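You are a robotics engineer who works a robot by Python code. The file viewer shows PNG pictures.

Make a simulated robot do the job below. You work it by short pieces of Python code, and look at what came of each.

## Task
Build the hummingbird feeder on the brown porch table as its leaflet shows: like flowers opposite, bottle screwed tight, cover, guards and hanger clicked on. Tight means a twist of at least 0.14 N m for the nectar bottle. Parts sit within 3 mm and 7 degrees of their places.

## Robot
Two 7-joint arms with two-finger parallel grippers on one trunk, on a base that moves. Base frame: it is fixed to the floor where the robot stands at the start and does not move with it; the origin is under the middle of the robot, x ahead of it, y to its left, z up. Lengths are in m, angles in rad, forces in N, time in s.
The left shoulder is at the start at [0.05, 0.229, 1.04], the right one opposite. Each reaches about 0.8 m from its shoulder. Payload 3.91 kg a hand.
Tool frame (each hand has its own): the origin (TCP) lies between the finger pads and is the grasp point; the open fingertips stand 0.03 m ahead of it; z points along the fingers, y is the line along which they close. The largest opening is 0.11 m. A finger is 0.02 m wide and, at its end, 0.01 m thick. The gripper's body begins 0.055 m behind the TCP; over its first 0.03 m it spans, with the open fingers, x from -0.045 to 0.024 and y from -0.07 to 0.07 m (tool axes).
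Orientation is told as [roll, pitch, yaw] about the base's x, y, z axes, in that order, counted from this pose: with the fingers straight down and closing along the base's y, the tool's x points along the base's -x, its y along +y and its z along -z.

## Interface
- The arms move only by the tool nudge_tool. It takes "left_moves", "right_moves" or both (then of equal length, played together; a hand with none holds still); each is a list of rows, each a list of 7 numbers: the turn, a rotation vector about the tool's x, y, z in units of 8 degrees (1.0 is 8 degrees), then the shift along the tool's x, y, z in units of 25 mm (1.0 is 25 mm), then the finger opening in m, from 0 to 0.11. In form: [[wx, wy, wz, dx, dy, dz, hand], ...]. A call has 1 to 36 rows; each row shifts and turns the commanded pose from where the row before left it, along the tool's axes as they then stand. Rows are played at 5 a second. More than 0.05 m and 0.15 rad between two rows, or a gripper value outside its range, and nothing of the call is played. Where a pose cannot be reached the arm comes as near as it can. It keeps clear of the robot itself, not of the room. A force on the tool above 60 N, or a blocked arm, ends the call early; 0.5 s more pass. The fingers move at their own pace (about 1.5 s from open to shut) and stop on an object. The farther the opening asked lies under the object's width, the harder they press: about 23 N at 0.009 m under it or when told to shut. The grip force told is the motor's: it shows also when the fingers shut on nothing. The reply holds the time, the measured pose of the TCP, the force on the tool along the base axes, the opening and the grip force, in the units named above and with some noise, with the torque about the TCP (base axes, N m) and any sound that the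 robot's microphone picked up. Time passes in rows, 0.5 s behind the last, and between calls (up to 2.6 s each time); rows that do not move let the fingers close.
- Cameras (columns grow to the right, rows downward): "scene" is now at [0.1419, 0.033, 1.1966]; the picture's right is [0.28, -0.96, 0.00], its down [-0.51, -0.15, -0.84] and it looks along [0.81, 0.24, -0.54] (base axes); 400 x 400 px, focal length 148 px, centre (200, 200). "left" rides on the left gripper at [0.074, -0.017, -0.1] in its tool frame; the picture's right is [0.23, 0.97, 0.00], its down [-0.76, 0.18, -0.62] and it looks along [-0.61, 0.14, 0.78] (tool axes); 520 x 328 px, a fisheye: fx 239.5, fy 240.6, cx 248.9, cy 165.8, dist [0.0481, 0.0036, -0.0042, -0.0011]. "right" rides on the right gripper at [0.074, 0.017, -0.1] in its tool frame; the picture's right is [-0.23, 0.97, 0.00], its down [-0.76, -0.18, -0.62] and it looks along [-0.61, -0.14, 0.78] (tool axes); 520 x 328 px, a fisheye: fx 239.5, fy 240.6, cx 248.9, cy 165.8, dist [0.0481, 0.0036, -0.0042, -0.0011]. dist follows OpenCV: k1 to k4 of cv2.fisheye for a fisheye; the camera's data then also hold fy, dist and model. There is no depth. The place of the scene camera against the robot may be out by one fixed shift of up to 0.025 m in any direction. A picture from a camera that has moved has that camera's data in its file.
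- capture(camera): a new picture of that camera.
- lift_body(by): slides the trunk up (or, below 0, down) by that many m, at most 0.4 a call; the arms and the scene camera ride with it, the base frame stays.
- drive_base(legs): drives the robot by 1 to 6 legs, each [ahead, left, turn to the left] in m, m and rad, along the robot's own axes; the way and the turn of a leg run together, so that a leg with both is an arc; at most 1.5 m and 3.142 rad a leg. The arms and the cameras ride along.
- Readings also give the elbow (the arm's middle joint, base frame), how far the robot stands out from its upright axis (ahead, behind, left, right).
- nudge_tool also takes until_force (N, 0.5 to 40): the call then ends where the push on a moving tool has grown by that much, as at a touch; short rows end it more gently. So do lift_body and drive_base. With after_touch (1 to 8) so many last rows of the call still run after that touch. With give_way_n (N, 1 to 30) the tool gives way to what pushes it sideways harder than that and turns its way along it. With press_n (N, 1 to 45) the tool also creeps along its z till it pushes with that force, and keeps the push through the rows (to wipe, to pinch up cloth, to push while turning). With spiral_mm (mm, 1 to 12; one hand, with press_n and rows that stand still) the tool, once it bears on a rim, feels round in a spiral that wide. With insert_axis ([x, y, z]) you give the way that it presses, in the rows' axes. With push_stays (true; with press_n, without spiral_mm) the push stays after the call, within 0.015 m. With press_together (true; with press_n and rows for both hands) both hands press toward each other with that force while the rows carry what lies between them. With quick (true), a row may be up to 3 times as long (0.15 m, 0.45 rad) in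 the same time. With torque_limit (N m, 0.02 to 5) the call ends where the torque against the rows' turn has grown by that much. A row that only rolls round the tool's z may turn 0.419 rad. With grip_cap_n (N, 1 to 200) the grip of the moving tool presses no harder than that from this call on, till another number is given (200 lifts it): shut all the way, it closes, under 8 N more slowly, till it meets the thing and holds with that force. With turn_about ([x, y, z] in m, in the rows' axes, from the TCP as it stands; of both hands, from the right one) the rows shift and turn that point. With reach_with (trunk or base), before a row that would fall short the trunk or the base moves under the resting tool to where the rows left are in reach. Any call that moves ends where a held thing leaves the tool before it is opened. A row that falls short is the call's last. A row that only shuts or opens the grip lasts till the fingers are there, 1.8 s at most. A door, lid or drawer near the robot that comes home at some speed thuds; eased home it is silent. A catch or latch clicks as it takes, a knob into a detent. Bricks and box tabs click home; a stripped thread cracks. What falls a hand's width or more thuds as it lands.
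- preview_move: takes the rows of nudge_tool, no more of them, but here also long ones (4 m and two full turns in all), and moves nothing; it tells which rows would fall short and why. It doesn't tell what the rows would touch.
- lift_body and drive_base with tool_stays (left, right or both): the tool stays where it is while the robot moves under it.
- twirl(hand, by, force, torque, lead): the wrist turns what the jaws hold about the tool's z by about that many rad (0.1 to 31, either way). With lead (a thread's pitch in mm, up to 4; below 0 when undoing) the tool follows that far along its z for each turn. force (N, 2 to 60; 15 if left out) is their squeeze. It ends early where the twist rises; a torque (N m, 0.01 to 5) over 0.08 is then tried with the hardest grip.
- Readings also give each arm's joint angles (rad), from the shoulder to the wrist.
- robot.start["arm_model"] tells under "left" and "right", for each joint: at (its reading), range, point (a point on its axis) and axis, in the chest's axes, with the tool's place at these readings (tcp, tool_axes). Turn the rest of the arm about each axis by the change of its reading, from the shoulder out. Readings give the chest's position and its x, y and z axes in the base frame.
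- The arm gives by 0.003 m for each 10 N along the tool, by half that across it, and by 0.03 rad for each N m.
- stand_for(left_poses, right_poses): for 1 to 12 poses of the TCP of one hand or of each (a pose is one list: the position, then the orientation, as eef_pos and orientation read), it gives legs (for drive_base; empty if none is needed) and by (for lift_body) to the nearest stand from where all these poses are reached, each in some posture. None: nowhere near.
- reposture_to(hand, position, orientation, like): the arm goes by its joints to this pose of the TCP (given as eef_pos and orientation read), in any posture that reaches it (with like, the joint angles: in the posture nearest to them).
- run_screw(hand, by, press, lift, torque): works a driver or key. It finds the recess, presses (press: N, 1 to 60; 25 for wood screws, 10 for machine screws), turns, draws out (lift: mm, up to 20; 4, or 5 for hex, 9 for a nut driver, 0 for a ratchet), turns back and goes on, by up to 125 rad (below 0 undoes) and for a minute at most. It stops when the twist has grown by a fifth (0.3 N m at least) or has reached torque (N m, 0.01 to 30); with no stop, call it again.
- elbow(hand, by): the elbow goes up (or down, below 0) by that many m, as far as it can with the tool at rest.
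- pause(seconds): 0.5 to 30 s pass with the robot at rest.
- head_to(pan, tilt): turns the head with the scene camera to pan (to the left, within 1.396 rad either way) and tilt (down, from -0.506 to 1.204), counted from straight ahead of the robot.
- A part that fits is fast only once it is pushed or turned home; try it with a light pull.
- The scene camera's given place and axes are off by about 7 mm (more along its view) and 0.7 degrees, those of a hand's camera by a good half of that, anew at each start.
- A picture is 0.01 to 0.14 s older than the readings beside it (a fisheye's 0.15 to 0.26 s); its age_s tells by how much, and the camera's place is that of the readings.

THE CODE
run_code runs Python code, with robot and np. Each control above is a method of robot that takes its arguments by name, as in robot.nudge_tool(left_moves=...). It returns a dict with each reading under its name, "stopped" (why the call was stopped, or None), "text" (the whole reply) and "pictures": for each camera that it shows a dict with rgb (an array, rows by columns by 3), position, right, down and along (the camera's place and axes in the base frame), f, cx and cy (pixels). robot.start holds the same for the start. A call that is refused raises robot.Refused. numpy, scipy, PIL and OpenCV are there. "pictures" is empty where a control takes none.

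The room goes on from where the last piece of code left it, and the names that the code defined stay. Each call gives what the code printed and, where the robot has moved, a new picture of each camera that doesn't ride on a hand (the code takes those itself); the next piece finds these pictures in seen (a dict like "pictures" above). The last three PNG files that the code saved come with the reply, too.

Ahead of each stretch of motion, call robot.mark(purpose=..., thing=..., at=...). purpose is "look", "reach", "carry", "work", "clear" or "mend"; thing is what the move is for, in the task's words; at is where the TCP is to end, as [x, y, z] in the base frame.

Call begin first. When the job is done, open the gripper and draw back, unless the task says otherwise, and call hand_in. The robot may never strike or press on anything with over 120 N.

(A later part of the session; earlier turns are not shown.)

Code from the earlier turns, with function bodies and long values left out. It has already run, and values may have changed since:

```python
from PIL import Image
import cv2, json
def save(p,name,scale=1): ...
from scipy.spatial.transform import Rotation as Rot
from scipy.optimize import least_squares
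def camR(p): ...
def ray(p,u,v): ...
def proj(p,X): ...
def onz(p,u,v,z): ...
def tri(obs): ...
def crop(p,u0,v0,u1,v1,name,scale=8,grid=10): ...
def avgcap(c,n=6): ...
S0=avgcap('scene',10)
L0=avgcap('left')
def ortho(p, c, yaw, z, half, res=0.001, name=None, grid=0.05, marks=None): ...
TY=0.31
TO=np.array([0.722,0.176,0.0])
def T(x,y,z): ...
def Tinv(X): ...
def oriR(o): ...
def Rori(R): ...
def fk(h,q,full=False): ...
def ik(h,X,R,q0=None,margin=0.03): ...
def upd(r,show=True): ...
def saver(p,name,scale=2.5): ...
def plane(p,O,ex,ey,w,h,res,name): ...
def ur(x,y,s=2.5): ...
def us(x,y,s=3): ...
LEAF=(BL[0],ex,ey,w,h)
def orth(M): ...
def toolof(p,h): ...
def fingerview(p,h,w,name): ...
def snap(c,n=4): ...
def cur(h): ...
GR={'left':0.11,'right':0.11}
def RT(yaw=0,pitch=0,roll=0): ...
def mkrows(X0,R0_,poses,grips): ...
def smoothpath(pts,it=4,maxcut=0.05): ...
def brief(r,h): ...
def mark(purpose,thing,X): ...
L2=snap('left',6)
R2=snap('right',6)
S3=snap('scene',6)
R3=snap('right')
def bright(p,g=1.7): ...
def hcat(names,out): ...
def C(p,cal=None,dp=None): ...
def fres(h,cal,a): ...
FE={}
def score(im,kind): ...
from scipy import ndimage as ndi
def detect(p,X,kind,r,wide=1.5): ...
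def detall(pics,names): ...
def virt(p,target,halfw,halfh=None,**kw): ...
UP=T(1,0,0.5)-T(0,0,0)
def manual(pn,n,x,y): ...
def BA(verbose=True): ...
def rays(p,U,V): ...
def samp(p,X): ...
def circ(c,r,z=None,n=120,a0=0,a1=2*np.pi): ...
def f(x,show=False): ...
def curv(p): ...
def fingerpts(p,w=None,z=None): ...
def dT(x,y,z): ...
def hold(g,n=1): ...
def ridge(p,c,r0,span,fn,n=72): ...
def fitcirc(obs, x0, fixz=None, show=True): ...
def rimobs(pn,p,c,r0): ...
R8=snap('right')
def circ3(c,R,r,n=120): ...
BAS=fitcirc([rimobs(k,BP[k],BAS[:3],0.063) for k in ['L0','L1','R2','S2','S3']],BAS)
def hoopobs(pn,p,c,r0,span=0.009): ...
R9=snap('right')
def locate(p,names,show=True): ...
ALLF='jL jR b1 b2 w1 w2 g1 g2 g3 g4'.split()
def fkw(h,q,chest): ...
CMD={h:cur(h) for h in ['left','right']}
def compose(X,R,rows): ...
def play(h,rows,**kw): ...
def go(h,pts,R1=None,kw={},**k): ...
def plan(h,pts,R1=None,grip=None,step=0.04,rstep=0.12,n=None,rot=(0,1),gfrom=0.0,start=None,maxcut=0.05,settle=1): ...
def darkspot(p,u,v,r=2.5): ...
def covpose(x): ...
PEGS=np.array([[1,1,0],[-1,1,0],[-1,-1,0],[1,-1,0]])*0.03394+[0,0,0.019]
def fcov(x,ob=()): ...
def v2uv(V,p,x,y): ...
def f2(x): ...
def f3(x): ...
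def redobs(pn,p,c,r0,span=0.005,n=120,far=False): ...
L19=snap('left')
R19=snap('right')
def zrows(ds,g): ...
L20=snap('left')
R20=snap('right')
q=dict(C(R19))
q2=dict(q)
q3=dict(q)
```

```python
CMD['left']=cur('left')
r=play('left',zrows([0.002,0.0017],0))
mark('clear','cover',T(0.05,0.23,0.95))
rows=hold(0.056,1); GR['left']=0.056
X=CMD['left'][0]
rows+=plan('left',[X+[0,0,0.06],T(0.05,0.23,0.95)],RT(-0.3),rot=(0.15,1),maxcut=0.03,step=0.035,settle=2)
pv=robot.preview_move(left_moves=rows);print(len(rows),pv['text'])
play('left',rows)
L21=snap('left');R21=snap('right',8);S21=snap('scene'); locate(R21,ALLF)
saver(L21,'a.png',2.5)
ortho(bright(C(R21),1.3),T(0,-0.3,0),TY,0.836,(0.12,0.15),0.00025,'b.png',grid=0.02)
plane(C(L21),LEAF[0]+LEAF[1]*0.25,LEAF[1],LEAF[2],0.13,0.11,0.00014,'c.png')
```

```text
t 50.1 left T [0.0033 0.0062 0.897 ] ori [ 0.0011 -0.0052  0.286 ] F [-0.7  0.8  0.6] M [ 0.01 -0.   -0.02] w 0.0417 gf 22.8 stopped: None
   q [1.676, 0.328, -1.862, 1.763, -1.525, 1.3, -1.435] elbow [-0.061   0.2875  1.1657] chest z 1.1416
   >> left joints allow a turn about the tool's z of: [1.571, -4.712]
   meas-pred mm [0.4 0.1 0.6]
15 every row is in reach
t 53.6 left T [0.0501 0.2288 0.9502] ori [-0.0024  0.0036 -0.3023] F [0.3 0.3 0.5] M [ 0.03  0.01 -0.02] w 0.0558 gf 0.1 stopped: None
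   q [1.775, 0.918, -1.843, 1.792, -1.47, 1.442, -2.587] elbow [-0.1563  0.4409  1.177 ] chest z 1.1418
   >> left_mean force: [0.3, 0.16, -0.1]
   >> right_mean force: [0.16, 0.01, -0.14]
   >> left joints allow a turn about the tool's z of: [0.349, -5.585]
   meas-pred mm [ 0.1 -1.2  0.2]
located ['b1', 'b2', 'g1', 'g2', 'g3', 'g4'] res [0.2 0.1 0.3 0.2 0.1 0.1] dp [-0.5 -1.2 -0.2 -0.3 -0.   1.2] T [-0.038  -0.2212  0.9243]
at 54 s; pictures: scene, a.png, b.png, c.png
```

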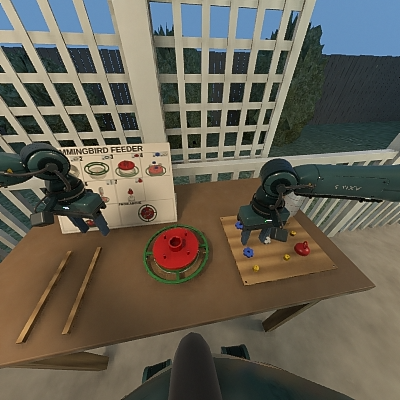

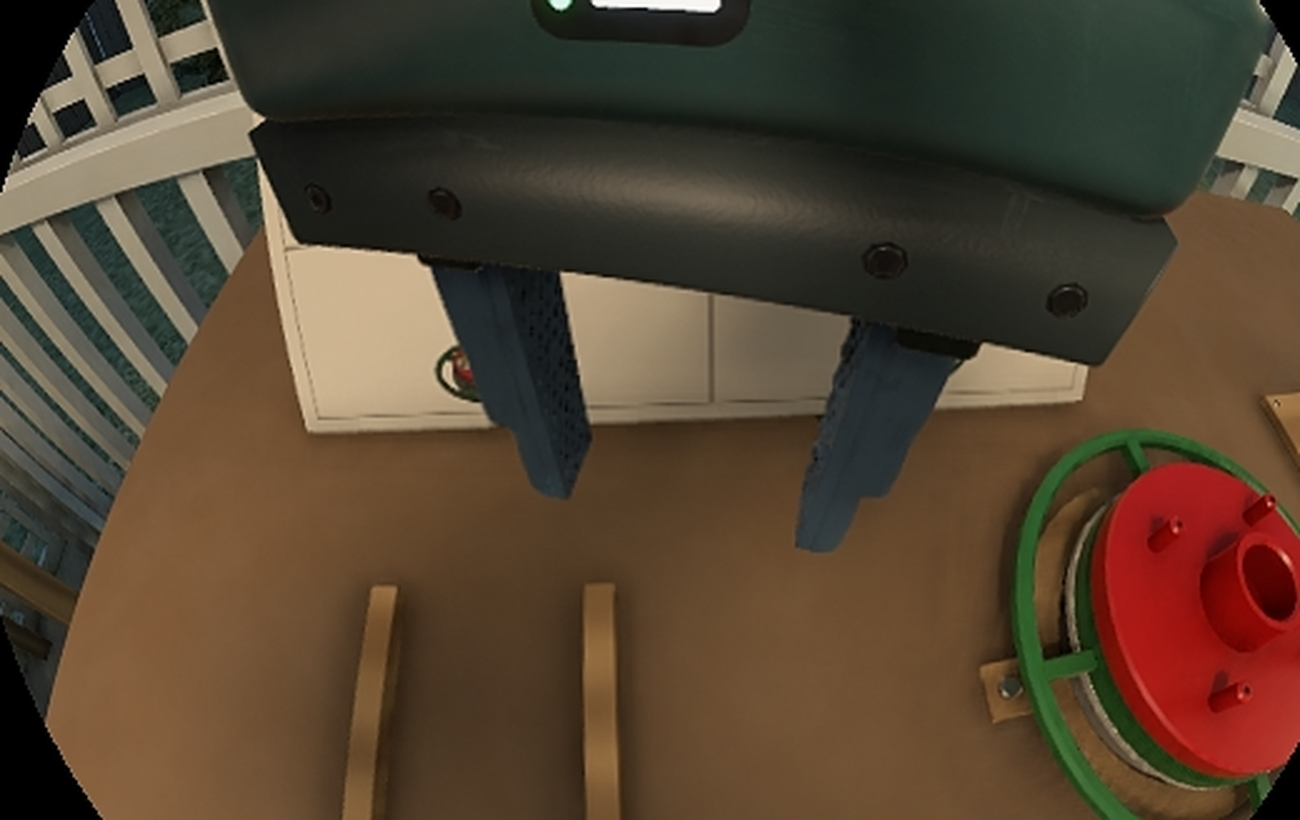

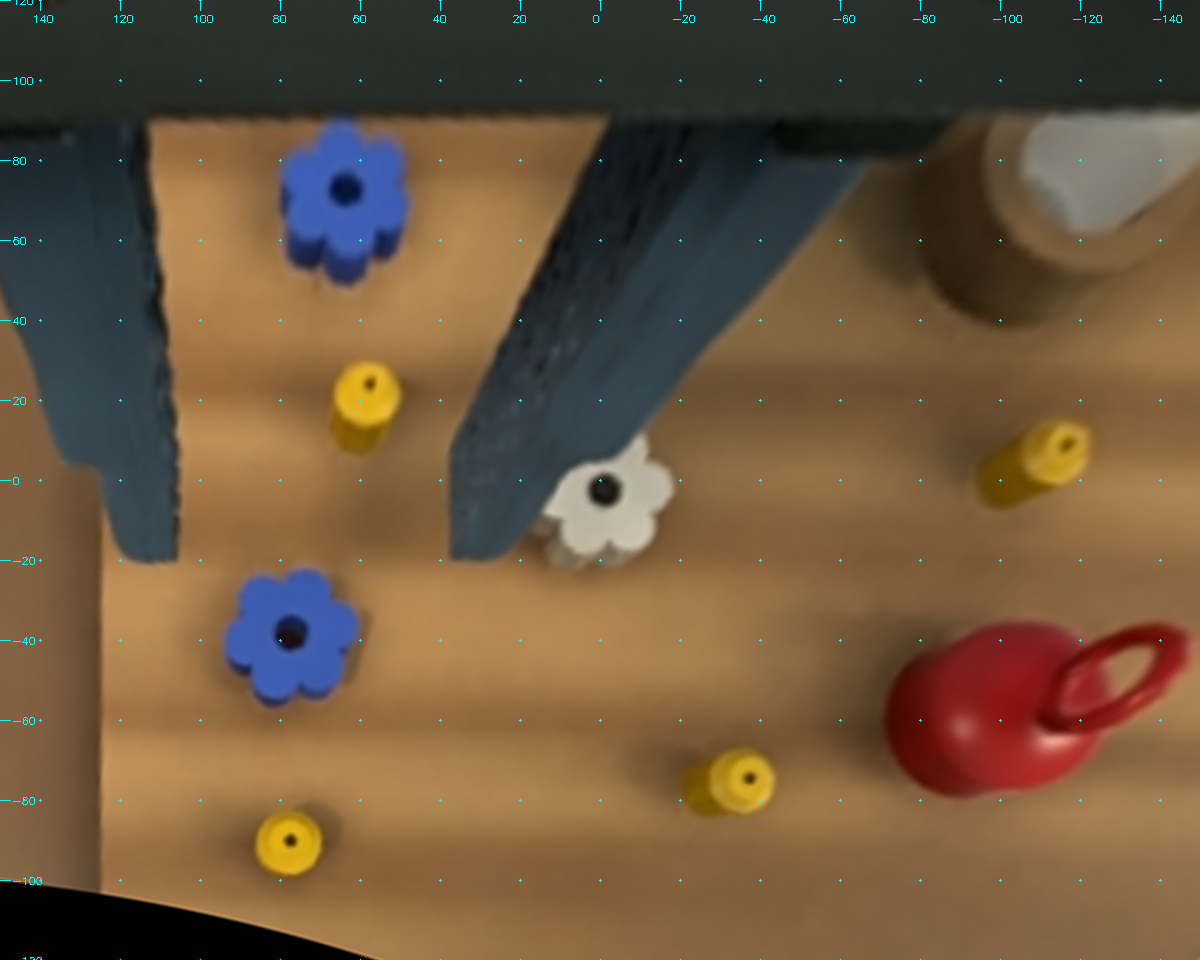

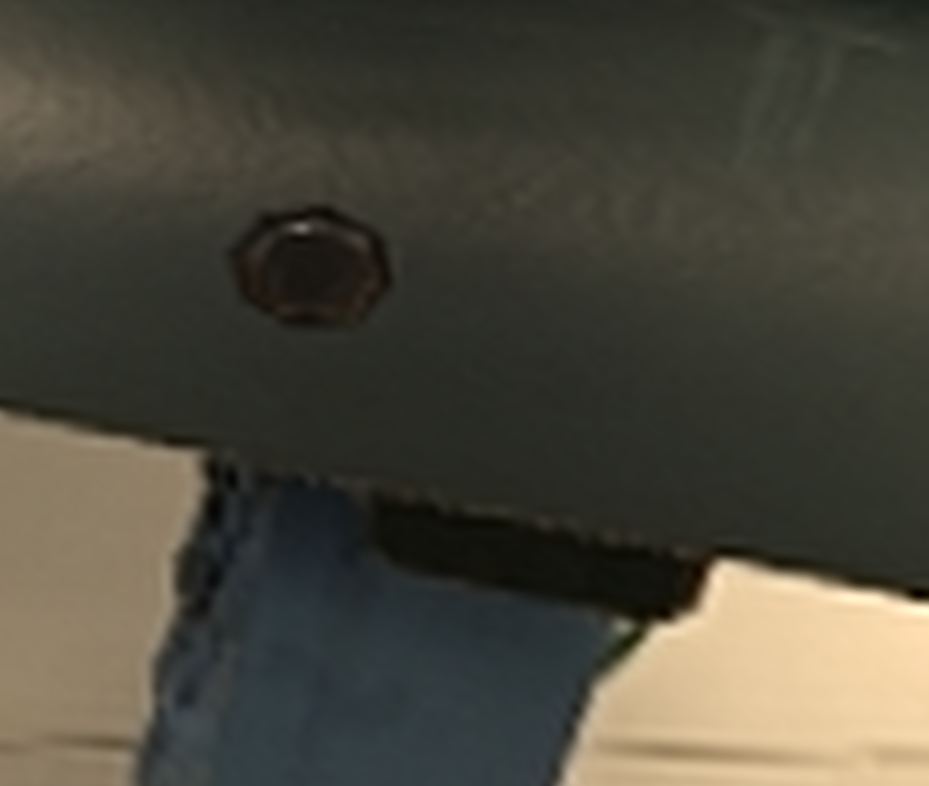

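```python
def flowerfit(p,c,kind,z=0.8355,name=None):
    q=C(p); res=0.0002; im=ortho(q,c,TY,z,0.028,res).astype(float); n=im.shape[0]
    sc=im[...,2]-0.5*im[...,0] if kind=='blue' else im[...,2]-0.2*im[...,0]
    sc=sc/np.percentile(sc,90); sc=((sc-0.45)/0.4).clip(0,1)
    A,B=np.meshgrid(0.028-np.arange(n)*res,0.028-np.arange(n)*res,indexing='ij')
    def model(x):
        a,b=A-x[0],B-x[1]; r=np.hypot(a,b); d=r-0.012
        for k in range(6): d=np.minimum(d,np.hypot(a-0.0113*np.cos(x[2]+k*np.pi/3),b-0.0113*np.sin(x[2]+k*np.pi/3))-0.0055)
        d=np.maximum(d,0.0044-r); return 1/(1+np.exp(d/0.0005))
    w=sc.sum(); x0=[(A*sc).sum()/w,(B*sc).sum()/w]
    s=min([least_squares(lambda x:(model(x)-sc)[::3,::3].ravel(),x0+[ph],x_scale=[.001,.001,.05]) for ph in(0,0.35,0.7)],key=lambda s:s.cost)
    ph=(s.x[2]+np.pi/6)%(np.pi/3)-np.pi/6
    return np.r_[(c+dT(s.x[0],s.x[1],0))[:2],z],ph
FL={}
for n,p in [('b1',R21),('b2',R21),('w1',R2),('w2',R2),('w1',L2),('w2',R21)]:
    cc,ph=flowerfit(p,FE[n]['X'],FE[n]['kind']); print(n,Tinv(cc),np.degrees(ph).round(1)); FL.setdefault(n,(cc,ph))
PN=['FL','NL','NR','FR']
def pegdot(p,X):
    q=C(p); v=virt(q,X,0.005,px=80,up=UP); im=v['rgb'].astype(float); g=im[...,0]-1.5*im[...,1]
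    dog=ndi.gaussian_filter(g,4)-ndi.gaussian_filter(g,13); yy,xx=np.mgrid[:80,:80]
    k=ndi.gaussian_filter((im[...,1]+im[...,2])/(im[...,0]+8),4); k2=k.copy(); k2[np.hypot(xx-40,yy-40)>28]=0
    y,x=np.unravel_index(k2.argmax(),k.shape); m=(k-(k[y,x]+np.median(k))/2).clip(0)*(np.hypot(xx-x,yy-y)<16)
    y2,x2=ndi.center_of_mass(m); return proj(q,v['position']+ray(v,x2,y2)),k[y,x],np.median(k)
COV=np.array([0.003,0.006,0.8618,0.0])
def coverfit(p,pegs=(0,1,2,3),x0=None,show=True,name=None,zs=0.0007):
    x=np.array(COV if x0 is None else x0); q=C(p); dots=[]
    for it in range(2):
        c=T(*x[:3]); _,o,P_=redobs('',p,c,0.0701,0.006 if it==0 else 0.004,240); d=P_-o
        near=((P_-c)[:,:2]*d[:,:2]).sum(1)<0
        def pegs3(x): return T(*x[:3])+PEGS@Rot.from_euler('z',TY+x[3]).as_matrix().T
        if it==1:
            for i in pegs:
                X=pegs3(x)[i]; u=proj(q,X)
                if not(6<u[0]<514 and 6<u[1]<322): continue
                uv,k,km=pegdot(p,X); e=np.linalg.norm(uv-u)/q['f']*np.linalg.norm(X-o)
                if km<0.55 and k>km*1.5 and e<0.002: dots.append((i,uv))
        def f(x):
            zz=x[2]-0.009*near; Y=o+d*((zz-o[2])/d[:,2])[:,None]
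            out=[(np.linalg.norm((Y-T(*x[:3]))[:,:2],axis=1)-0.0701)/np.where(near,0.002,0.001),[(x[2]-0.8618)/zs,(x[3]-COV[3])/0.01]]
            for i,uv in dots: out.append((proj(q,pegs3(x)[i])-uv)/0.25)
            return np.concatenate(out)
        s=least_squares(f,x,x_scale=.001,loss='soft_l1'); x=s.x
    if show: print('cover',x,'n',len(d),'mad',np.median(abs(s.fun[:len(d)])).round(2),'dots',[PN[i] for i,_ in dots],(s.fun[len(d)+2:]*0.25).round(1))
    return x,pegs3(x)
for p in (R21,L21): x,pp=coverfit(p)
x=coverfit(L19);x=coverfit(L20,x0=[0.003,0.006,0.865,0],zs=0.01)
```

```text
b1 [ 0.0726 -0.2363  0.8355] 6.9
b2 [-0.0384 -0.2227  0.8355] -20.0
w1 [ 0.0701 -0.316   0.8355] 13.9
w2 [-0.0028 -0.3009  0.8355] -25.9
w1 [ 0.0711 -0.315   0.8355] 12.4
w2 [-0.0031 -0.3018  0.8355] -25.2
cover [0.0046 0.0077 0.861  0.    ] n 106 mad 0.19 dots [] []
cover [0.0033 0.0033 0.8613 0.    ] n 90 mad 0.17 dots [] []
cover [0.0033 0.0065 0.8619 0.0113] n 190 mad 0.22 dots ['NL', 'NR'] [-0.1  0.6 -0.   1. ]
cover [0.0033 0.0068 0.8645 0.0102] n 186 mad 0.22 dots ['NL', 'NR'] [-0.1  0.2  0.   0.5]
at 54 s; pictures: none, as the robot has not moved
```

```python
def flower_inhand(p,kind,zt):
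    X,R=C(p)['tool']; c=X+R@[0,0,zt]; q=C(p); res=0.0001
    im=ortho(q,c,TY,c[2],0.012,res).astype(float); n=im.shape[0]; g=im[...,2]
    A,B=np.meshgrid(0.012-np.arange(n)*res,0.012-np.arange(n)*res,indexing='ij')
    def f(x):
        r=np.hypot(A-x[0],B-x[1]); m=1/(1+np.exp(-(r-x[2])/0.0004)); w=1/(1+np.exp((r-0.0068)/0.0003))
        M=np.stack([m*w,w,m*w*A*100,m*w*B*100],-1)[::2,::2].reshape(-1,4); y=(g*w)[::2,::2].ravel(); return M@np.linalg.lstsq(M,y,rcond=None)[0]-y
    sm=ndi.gaussian_filter(g,25); sm[np.hypot(A,B)>0.006]=1e3; i=np.unravel_index(sm.argmin(),sm.shape)
    x=least_squares(f,[A[i],B[i],0.0042],x_scale=.001).x; H=R.T@(c+dT(x[0],x[1],0)-X); print('in hand',H,'hole r',x[2].round(4)); return H
def pick_rows(c,ztcp,yaw,opening,via=(),up=0.045,step=0.04,rot=(0,0.85),gfrom=0):
    g=np.r_[c[:2],ztcp]
    return plan('right',list(via)+[g+[0,0,up],g],RT(yaw),grip=opening,step=step,rot=rot,gfrom=gfrom,maxcut=0.03,settle=1)
c,ph=FL['b2']
mark('reach','blue flower',np.r_[c[:2],0.8577])
rows=pick_rows(c,0.8577,ph,0.046,up=0.03,step=0.025,rot=(0,0.8))+hold(0.0,2)
play('right',rows)
R22=snap('right'); X,R=locate(R22,['b1','w1','w2','g1','g2','g3','g4'])
H=flower_inhand(R22,'blue',X[2]-0.8355)
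virt(bright(C(R22),1.5),X+R@H,0.04,px=700,name='a.png',overlay=[circ(X+R@H,0.0043,n=24)],up=UP);
```

```text
t 55.9 right T [-0.0376 -0.2199  0.8586] ori [ 0.0004 -0.     -0.3434] F [0.3 1.2 2.8] M [-0.03 -0.02  0.01] w 0.032 gf 23.2 stopped: None
   q [1.407, 0.925, -1.709, 2.096, -1.794, 1.389, -1.606] elbow [-0.1646 -0.486   1.1074] chest z 1.1418
   >> left_mean force: [0.08, 0.12, 0.22]
   >> right_mean force: [-0.54, 0.81, 2.69]
   >> right joints allow a turn about the tool's z of: [4.712, -1.396]
   meas-pred mm [0.8 2.8 0.9]
located ['g2', 'g3'] res [0.1 0.1] dp [-0.5 -0.   0.6 -0.2 -0.  -0. ] T [-0.0381 -0.2197  0.8592]
in hand [-0.0013 -0.0001  0.0237] hole r 0.0044
at 56 s; pictures: scene, a.png
```

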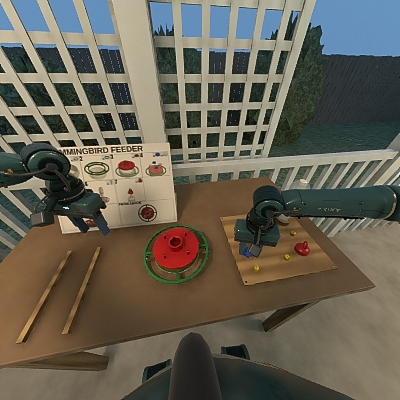

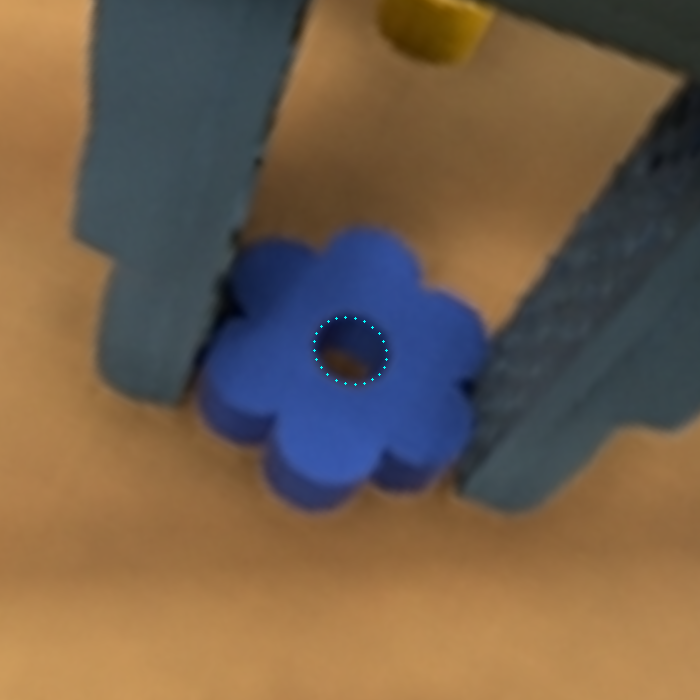

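```python
def pegpos(i): return T(*COV[:3])+Rot.from_euler('z',TY+COV[3]).as_matrix()@PEGS[i]
def carry_to(i,H,yaw,zh,thing,zc=0.948,step=0.036):
    RP=RT(yaw); goal=np.r_[(pegpos(i)-RP@H)[:2],zh]; X=CMD['right'][0]
    rows=plan('right',[np.r_[X[:2],zc-0.015],np.r_[goal[:2],zc],goal],RP,step=step,rot=(0.08,0.9),maxcut=0.05,settle=2)
    pv=robot.preview_move(right_moves=rows)
    assert 'every row is in reach' in pv['text'],pv['text']
    mark('carry',thing,goal-[0,0,0.023]); return play('right',rows)
def align_view(i,kind,zt,pegs=(0,1,2,3)):
    p=snap('right',6); X,R=C(p)['tool']; H=flower_inhand(p,kind,zt); x,pp=coverfit(p,[k for k in pegs if k!=i])
    e=pp[i]-(X+R@H); print('offset T mm',((Tinv(pp[i])-Tinv(X+R@H))*1000).round(2))
    l=snap('left')
    virt(bright(C(p),1.4),T(*x[:3]),0.08,px=800,name='t0.png',overlay=[circ(X+R@H,0.0043,n=24),circ(T(*x[:3]),0.0701,n=60),pp],up=UP)
    virt(bright(C(l),1.3),pp[i]+[0,0,0.005],0.04,0.053,px=600,name='t1.png'); hcat(['t0.png','t1.png'],'a.png')
    return p,e,x
carry_to(0,H,0.45,0.919,'blue flower')
p,e,x=align_view(0,'blue',0.024)
```

```text
t 59.5 right T [0.0349 0.041  0.9175] ori [0.0035 0.0014 0.4485] F [-0.9  0.2  0.4] M [ 0.01  0.01 -0.01] w 0.032 gf 23.3 stopped: None
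   q [1.527, 0.047, -1.62, 1.395, -1.602, 1.511, -2.25] elbow [-0.0515 -0.245   1.1244] chest z 1.1403
   >> left_mean force: [0.07, -0.38, 0.14]
   >> right_mean force: [-0.2, -0.02, 0.41]
   >> right joints allow a turn about the tool's z of: [5.236, -0.698]
   meas-pred mm [-0.8  1.5 -1.5]
in hand [-0.0018 -0.0002  0.024 ] hole r 0.0043
cover [0.0045 0.0058 0.8623 0.0035] n 116 mad 0.09 dots ['NL'] [-0.  0.]
offset T mm [  1.73  -1.7  -12.25]
at 60 s; pictures: scene, a.png
```

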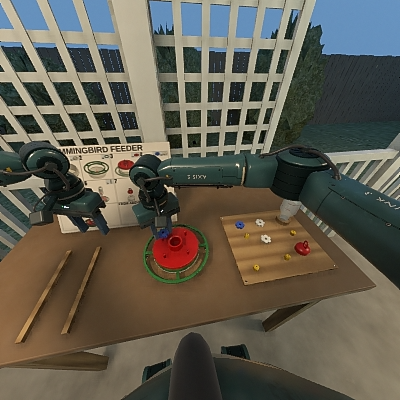

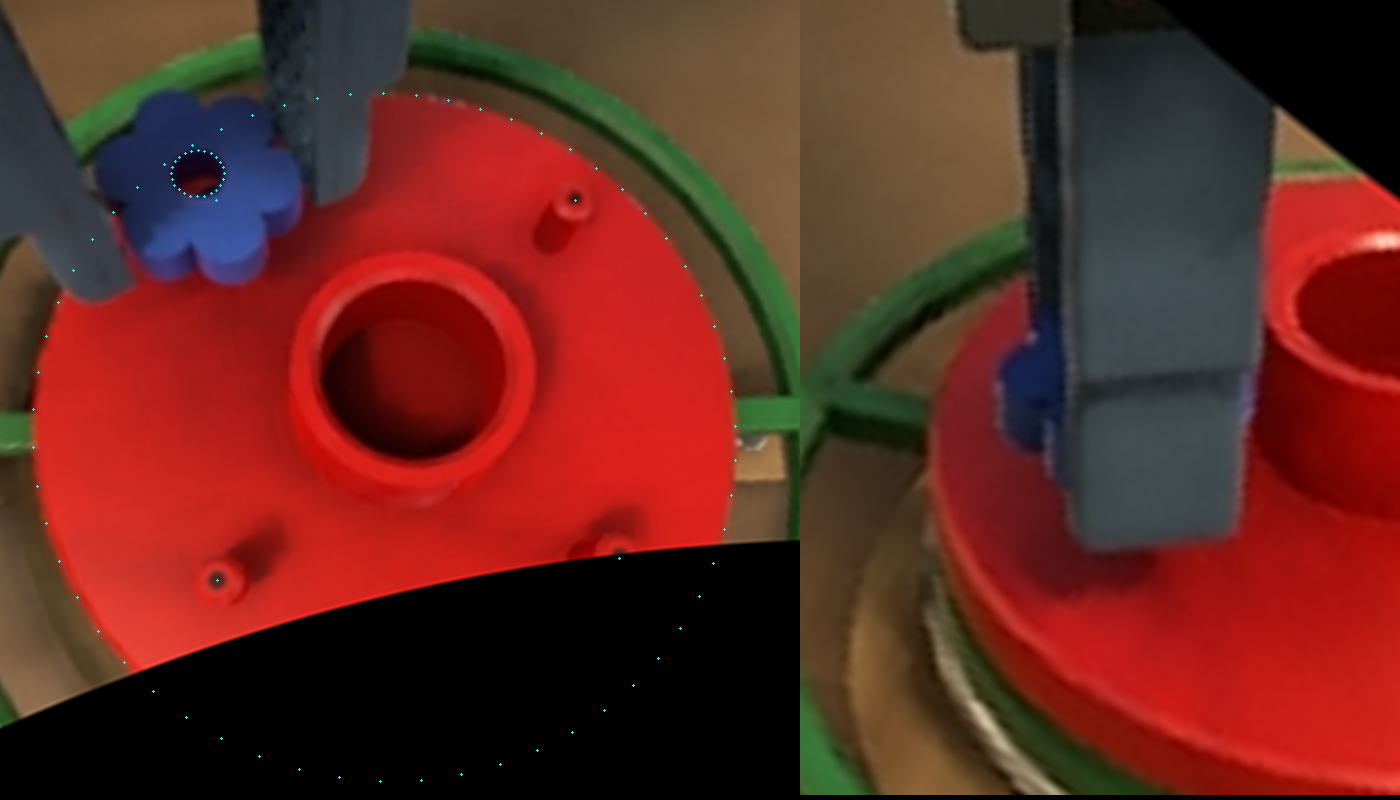

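```python
def insert(e,depth,f=3,first=0.0015,st=0.004,h='right'):
    X,R=CMD[h]; e=np.r_[e[:2],0]
    zs=[first*0.5,first]+list(np.arange(first+0.002,depth,st))+[depth]
    ps=[(X+e*(0.8 if k==0 else 1)-[0,0,z],R) for k,z in enumerate(zs)]
    return play(h,mkrows(X,R,ps,[GR[h]]*len(ps)),until_force=f)
insert(e,0.026)
p,e,x=align_view(0,'blue',0.024)
```

```text
t 61.9 right T [0.0374 0.0406 0.8968] ori [0.0027 0.0016 0.4494] F [-0.3  0.3  0.9] M [ 0.   -0.03  0.01] w 0.032 gf 23.1 stopped: stopped in row 9 (right hand): the force on the tool changed by as much as was asked; the commanded pose now lies on the row's line, as far along as the tool got
   q [1.494, 0.045, -1.644, 1.377, -1.628, 1.48, -2.26] elbow [-0.0528 -0.2468  1.1164] chest z 1.1403
   >> right joints allow a turn about the tool's z of: [5.236, -0.698]
   >> stopped in row 9 (right hand): the force on the tool changed by as much as was asked; the commanded pose now lies on the row's line, as far along as the tool got
   meas-pred mm [0.2 2.3 4.2]
in hand [-0.0055  0.      0.024 ] hole r 0.0035
cover [0.0043 0.0069 0.8626 0.0022] n 122 mad 0.11 dots ['NL'] [-0.  0.]
offset T mm [-4.23 -2.12  8.78]
at 62 s; pictures: scene, a.png
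```

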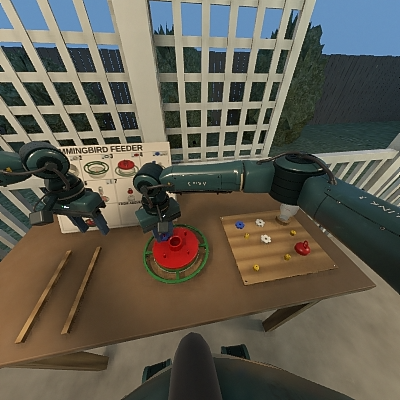

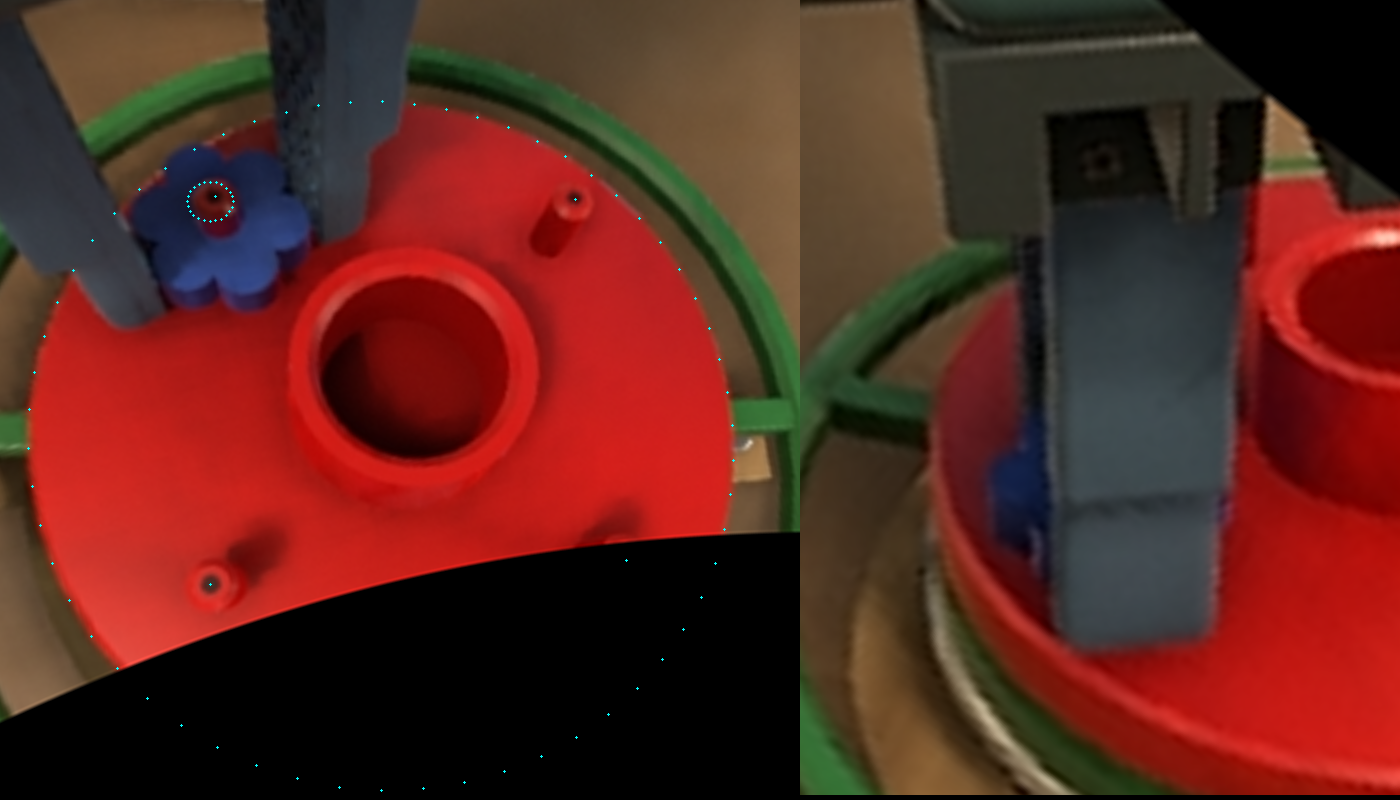

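```python
def release_and_pick(rel,c,ztcp,yaw,opening,thing_old,thing,zc=0.95,close=0.0):
    X=CMD['right'][0]
    mark('clear',thing_old,X)
    play('right',hold(rel,1))
    g=np.r_[c[:2],ztcp]
    rows=plan('right',[np.r_[X[:2],zc],np.r_[c[:2],zc-0.02],g],RT(yaw),grip=opening,step=0.04,rot=(0.14,0.85),gfrom=0.2,maxcut=0.035,settle=1)
    pv=robot.preview_move(right_moves=rows); assert 'every row is in reach' in pv['text'],pv['text']
    mark('reach',thing,g)
    return play('right',rows+(hold(close,2) if close is not None else []))
c,ph=FL['b1']
release_and_pick(0.042,c+dT(0.0005,0,0),0.8585,ph,0.046,'blue flower','blue flower')
p=snap('right'); X,R=locate(p,['w1','w2','g1','g2','g3','g4'])
H=flower_inhand(p,'blue',X[2]-0.835)
virt(bright(C(p),1.5),X+R@H,0.04,px=600,name='t0.png',overlay=[circ(X+R@H,0.0043,n=24)],up=UP)
l=snap('left'); virt(bright(C(l),1.3),T(*COV[:3]),0.09,px=600,name='t1.png'); hcat(['t0.png','t1.png'],'a.png')
for n in ['w1','w2']:
    cc,ph=flowerfit(p,FE[n]['X'],FE[n]['kind']); print(n,Tinv(cc),np.degrees(ph).round(1))
```

```text
t 62.4 right T [0.0374 0.0407 0.8968] ori [0.0025 0.0016 0.4495] F [-0.6  0.1  0.1] M [ 0.01 -0.01 -0.02] w 0.0421 gf 0.0 stopped: None
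   q [1.494, 0.045, -1.644, 1.377, -1.628, 1.48, -2.26] elbow [-0.0528 -0.2468  1.1164] chest z 1.1403
   >> left_mean force: [0.04, 0.17, -0.06]
   >> right_mean force: [0.2, -0.03, 0.16]
   >> right joints allow a turn about the tool's z of: [5.236, -0.698]
   meas-pred mm [0.1 1.8 0.1]
t 66.3 right T [ 0.0742 -0.2345  0.8578] ori [-0.0051 -0.0003  0.1249] F [-0.5 -1.1  0.2] M [-0.01  0.01  0.02] w 0.032 gf 22.7 stopped: None
   q [1.417, 0.761, -1.644, 1.637, -1.698, 1.403, -2.382] elbow [-0.1289 -0.4511  1.102 ] chest z 1.1403
   >> left_mean force: [-0.34, -0.18, -0.2]
   >> right_mean force: [0.01, -0.06, 0.01]
   >> right joints allow a turn about the tool's z of: [5.411, -0.524]
   meas-pred mm [ 1.1  1.8 -0.7]
located ['w1', 'g1'] res [0.5 0.4] dp [-0.8 -1.7  0.5 -0.2 -0.1  1.7] T [ 0.0729 -0.2359  0.8583]
in hand [-0.0005 -0.0001  0.0233] hole r 0.0043
w1 [ 0.0705 -0.3161  0.8355] 12.5
w2 [-0.0022 -0.301   0.8355] -25.4
at 66 s; pictures: scene, a.png
```

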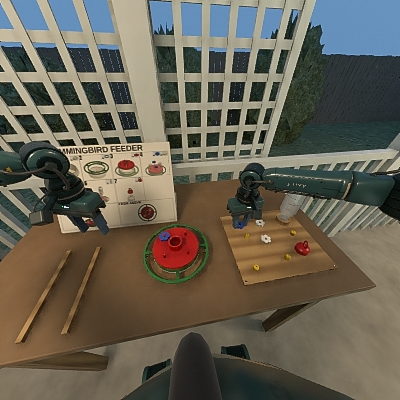

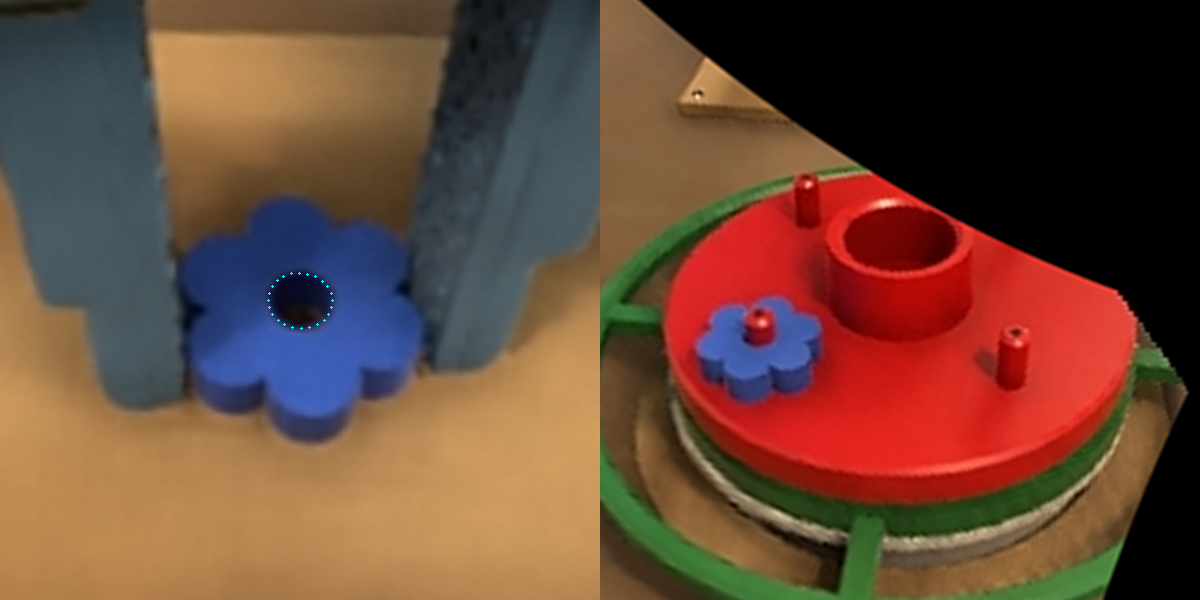

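```python
def play(h,rows,**kw):
    z0=cur(h)[0][2]; X0=CMD[h][0].copy()
    r=robot.nudge_tool(**{h+'_moves':rows},**kw); upd(r,False); GR[h]=rows[-1][6]; brief(r,h)
    Xp,Rp=compose(*CMD[h],rows); Xm,Rm=cur(h)
    if 'spiral_mm' in kw or 'give_way_n' in kw or 'torque_limit' in kw or np.linalg.norm((Xm-Xp)[:2])>0.005 or 'measured one' in str(r['stopped']): CMD[h]=(Xm,Rm)
    else:
        Xn=Xp+0.05*(Xm-Xp)
        if r['stopped'] or 'press_n' in kw: Xn[2]=Xm[2]
        CMD[h]=(Xn,orth(0.85*Rp+0.15*Rm))
    print('   meas-pred mm',((Tinv(Xm)-Tinv(Xp))*1000).round(1)); return r
CMD['right']=(T(0.0730,-0.2360,0.8584),CMD['right'][1])
COV[:]=[0.0028,0.0062,0.862,0.003]
r=carry_to(2,H,0.45,0.918,'blue flower')
if not r['stopped']: p,e,x=align_view(2,'blue',H[2],pegs=(1,3))
```

```text
t 69.4 right T [-0.0314 -0.0279  0.9171] ori [-0.0001  0.0006  0.4507] F [-0.1  0.6 -0.4] M [-0.01  0.    0.  ] w 0.032 gf 22.8 stopped: None
   q [1.534, 0.311, -1.632, 1.848, -1.625, 1.51, -2.058] elbow [-0.0592 -0.326   1.125 ] chest z 1.1384
   >> left_mean force: [-0.3, 0.29, 0.21]
   >> right_mean force: [-0.04, 0.08, -0.47]
   >> right joints allow a turn about the tool's z of: [5.061, -0.873]
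   meas-pred mm [ 0.2  0.  -0.9]
in hand [-0.0006 -0.0002  0.0233] hole r 0.0043
cover [0.0046 0.0069 0.8612 0.003 ] n 131 mad 0.19 dots [] []
offset T mm [  1.53   0.75 -13.62]
at 69 s; pictures: scene, a.png
```

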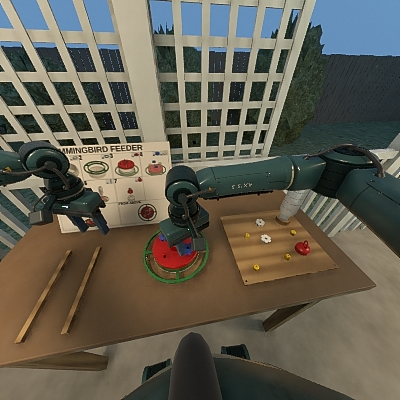

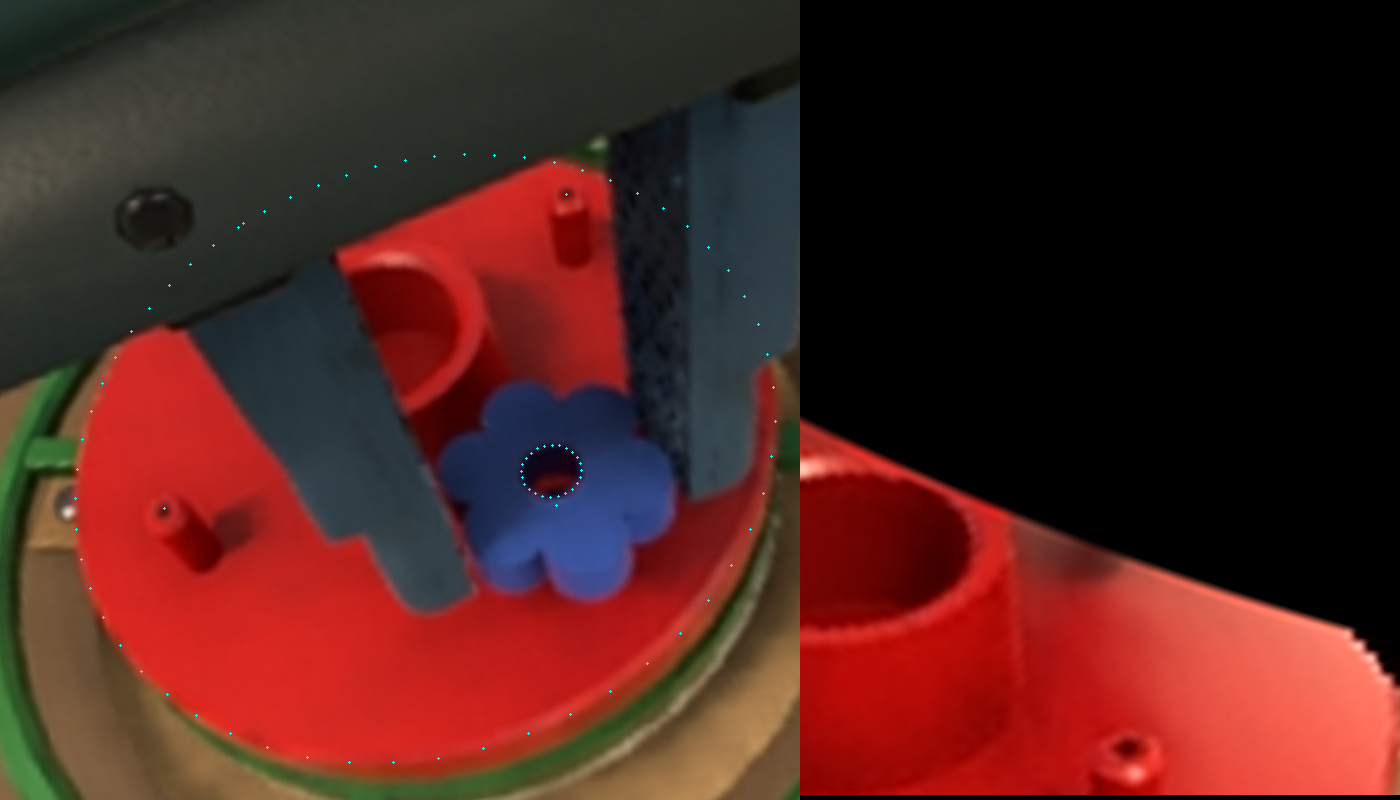

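```python
def pegdot(p,X):
    q=C(p); v=virt(q,X,0.005,px=80,up=UP); im=v['rgb'].astype(float); yy,xx=np.mgrid[:80,:80]
    k=ndi.gaussian_filter((im[...,1]+im[...,2])/(im[...,0]+8),4); k2=k.copy(); k2[np.hypot(xx-40,yy-40)>20]=0
    y,x=np.unravel_index(k2.argmax(),k.shape); rr=np.hypot(xx-x,yy-y); bg=np.median(k[(rr>16)&(rr<22)])
    m=(k-(k[y,x]+bg)/2).clip(0)*(rr<15)
    y2,x2=ndi.center_of_mass(m); ok=k[y,x]>1.2*bg and bg<0.7 and np.hypot(x-40,y-40)<18
    return proj(q,v['position']+ray(v,x2,y2)),(1 if ok else 0),0.3
x,pp=coverfit(p,(1,3)); X,R=C(p)['tool']; H=flower_inhand(p,'blue',0.0233); e=pp[2]-(X+R@H); print((Tinv(pp[2])-Tinv(X+R@H))*1000)
```

```text
cover [0.0046 0.0069 0.8612 0.003 ] n 131 mad 0.19 dots [] []
in hand [-0.0006 -0.0002  0.0233] hole r 0.0043
[  1.5321   0.7487 -13.6246]
at 69 s; pictures: none, as the robot has not moved
```

```python
def pegdot(p,X,dbg=None):
    q=C(p); v=virt(q,X,0.005,px=80,up=UP); im=v['rgb'].astype(float); yy,xx=np.mgrid[:80,:80]
    g=im[...,0]-0.5*im[...,1]; k=ndi.gaussian_filter(g,5)/ndi.gaussian_filter(g,12); k2=k.copy(); k2[np.hypot(xx-40,yy-40)>17]=9
    y,x=np.unravel_index(k2.argmin(),k.shape); ok=k[y,x]<0.9 and np.hypot(x-40,y-40)<15.5 and np.median(im[25:55,25:55,0]-1.5*im[25:55,25:55,1])>5
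    if dbg is not None: print(x,y,k[y,x]); dbg.append(cv2.resize(v['rgb'],None,fx=5,fy=5))
    return proj(q,v['position']+ray(v,x,y)),(1 if ok else 0),0.3
dbg=[]
for i in (1,3): print(pegdot(p,pp[i],dbg))
Image.fromarray(np.hstack(dbg)).save('a.png')
x,pp=coverfit(p,(1,3)); e=pp[2]-(X+R@H); print((Tinv(pp[2])-Tinv(X+R@H))*1000)
```

```text
38 44 0.755468993821234
(array([342.1359, 143.0849]), 1, 0.3)
40 39 0.8070405161873759
(array([230.6012, 196.8693]), 1, 0.3)
cover [0.0044 0.0068 0.8613 0.0063] n 131 mad 0.23 dots ['NL', 'FR'] [-0.4  0.2  0.1 -0.1]
[  1.4395   0.5245 -13.4537]
at 69 s; pictures: a.png
```

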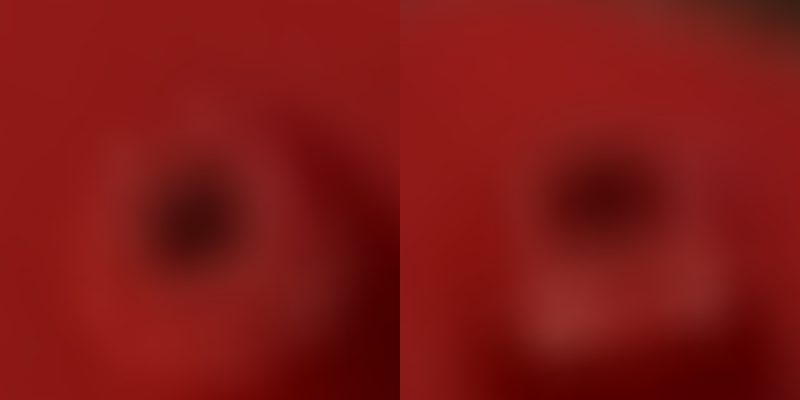

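```python
insert(e*0.9,0.026,first=0.0025)
def seatview(i):
    p=snap('right'); x,pp=coverfit(p,()); X,R=C(p)['tool']; print('tool above cover edge',(X[2]-x[2]).round(4),'CMD',Tinv(CMD['right'][0]))
    virt(bright(C(p),1.4),T(*x[:3]),0.08,px=700,name='a.png',up=UP); return p,X[2]-x[2]
p,hgt=seatview(2)
```

```text
t 71.7 right T [-0.0292 -0.0278  0.8967] ori [-0.0001  0.0006  0.4511] F [-0.4 -0.1  1.4] M [0.01 0.01 0.02] w 0.032 gf 22.7 stopped: stopped in row 9 (right hand): the force on the tool changed by as much as was asked; the commanded pose now lies on the row's line, as far along as the tool got
   q [1.501, 0.305, -1.662, 1.834, -1.665, 1.48, -2.061] elbow [-0.0629 -0.3248  1.1156] chest z 1.1383
   >> right joints allow a turn about the tool's z of: [5.236, -0.873]
   >> stopped in row 9 (right hand): the force on the tool changed by as much as was asked; the commanded pose now lies on the row's line, as far along as the tool got
   meas-pred mm [ 1.1 -0.3  4.8]
cover [0.006  0.0072 0.8614 0.003 ] n 99 mad 0.13 dots [] []
tool above cover edge 0.0353 CMD [-0.0302 -0.0275  0.8967]
at 72 s; pictures: scene, a.png
```

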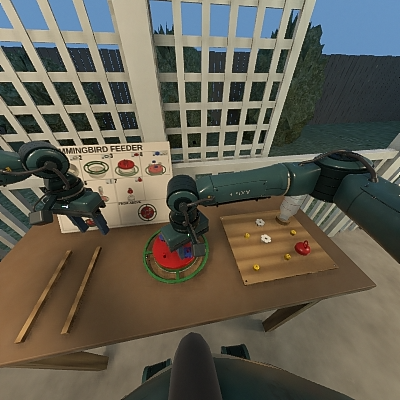

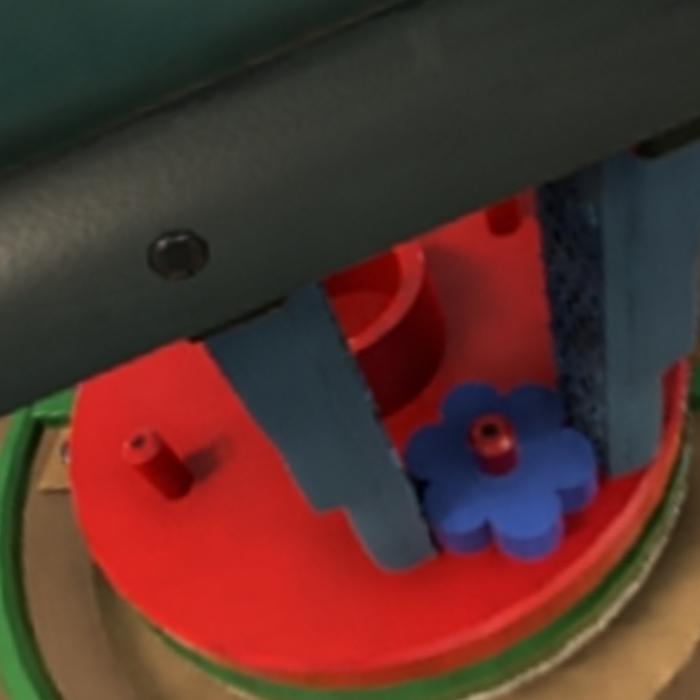

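```python
locate(R21,ALLF,False)
S22=snap('scene',8); Rn=p
def revolve(c,prof,n=40): return np.vstack([circ(c,r,z=z,n=n) for r,z in prof])
def side(p,c,hw,z0,z1,res,name,gain=1.4):
    q=C(p); a=(np.asarray(c)-q['position'])*[1,1,0]; a/=np.linalg.norm(a); rt=np.cross(a,[0,0,1.])
    A,Z=np.meshgrid(np.arange(-hw,hw,res),np.arange(z1,z0,-res)); X=np.r_[c[:2],0]+A[...,None]*rt+Z[...,None]*np.array([0,0,1.])
    im=(samp(q,X)*gain).clip(0,255).astype(np.uint8)
    for z in np.arange(np.ceil(z0*100)/100,z1,0.01):
        r=int(round((z1-z)/res)); cv2.putText(im,'%.2f'%z,(0,r+4),0,0.35,(0,255,255))
        for a_ in np.arange(-np.floor(hw*100)/100,hw,0.01): cv2.circle(im,(int(round((a_+hw)/res)),r),2 if abs(a_)<1e-6 else 1,(0,255,255),-1)
    Image.fromarray(im).save(name); print(name,'right dir',Tinv(rt+TO)[:2],'elev',np.degrees(np.arctan2(q['position'][2]-(z0+z1)/2,np.linalg.norm((c-q['position'])[:2]))).round())
BO=T(0.064,-0.404,0.9)
for i,pp_ in enumerate([S0,S3,R8,R9]): side(pp_,BO,0.055,0.80,1.07,0.0003,'t%d.png'%i)
hcat(['t%d.png'%i for i in range(4)],'a.png')
HG=T(-0.060,-0.392,0.84)
for i,pp_ in enumerate([S0,S3,L0,R21]): side(pp_,HG,0.04,0.79,0.92,0.0002,'t%d.png'%i)
hcat(['t%d.png'%i for i in range(4)],'b.png')
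def boxpts(x0,x1,y0,y1,z0,z1,n=12):
    t=np.linspace(0,1,n); out=[]
    for a in(x0,x1):
        for b in(y0,y1): out+= [[a,b,z0+(z1-z0)*k] for k in t]
    for a in(x0,x1):
        for c in(z0,z1): out+= [[a,y0+(y1-y0)*k,c] for k in t]
    for b in(y0,y1):
        for c in(z0,z1): out+= [[x0+(x1-x0)*k,b,c] for k in t]
    return np.array(out)
BODY=np.vstack([boxpts(-0.045,0.024,-0.06,0.06,-0.105,-0.055,20),boxpts(0.06,0.1,-0.003,0.04,-0.135,-0.09)])
for i,(s_,r_) in enumerate([(S3,R3),(S22,Rn),(S21,R21)]):
    X,R=C(r_)['tool']; virt(bright(C(s_),1.5),X+[0,0,0.09],0.13,px=540,name='t%d.png'%i,overlay=[X+BODY@R.T])
hcat(['t%d.png'%i for i in range(3)],'c.png')
```

```text
t0.png right dir [-0.5725 -0.8199] elev 17.0
t1.png right dir [-0.7517 -0.6596] elev 34.0
t2.png right dir [-0.8928 -0.4505] elev 9.0
t3.png right dir [-0.8959 -0.4443] elev 7.0
t0.png right dir [-0.6431 -0.7658] elev 25.0
t1.png right dir [-0.8704 -0.4923] elev 45.0
t2.png right dir [-0.9125 -0.4092] elev 33.0
t3.png right dir [-0.9682 -0.2501] elev 41.0
at 72 s; pictures: a.png, b.png, c.png
```

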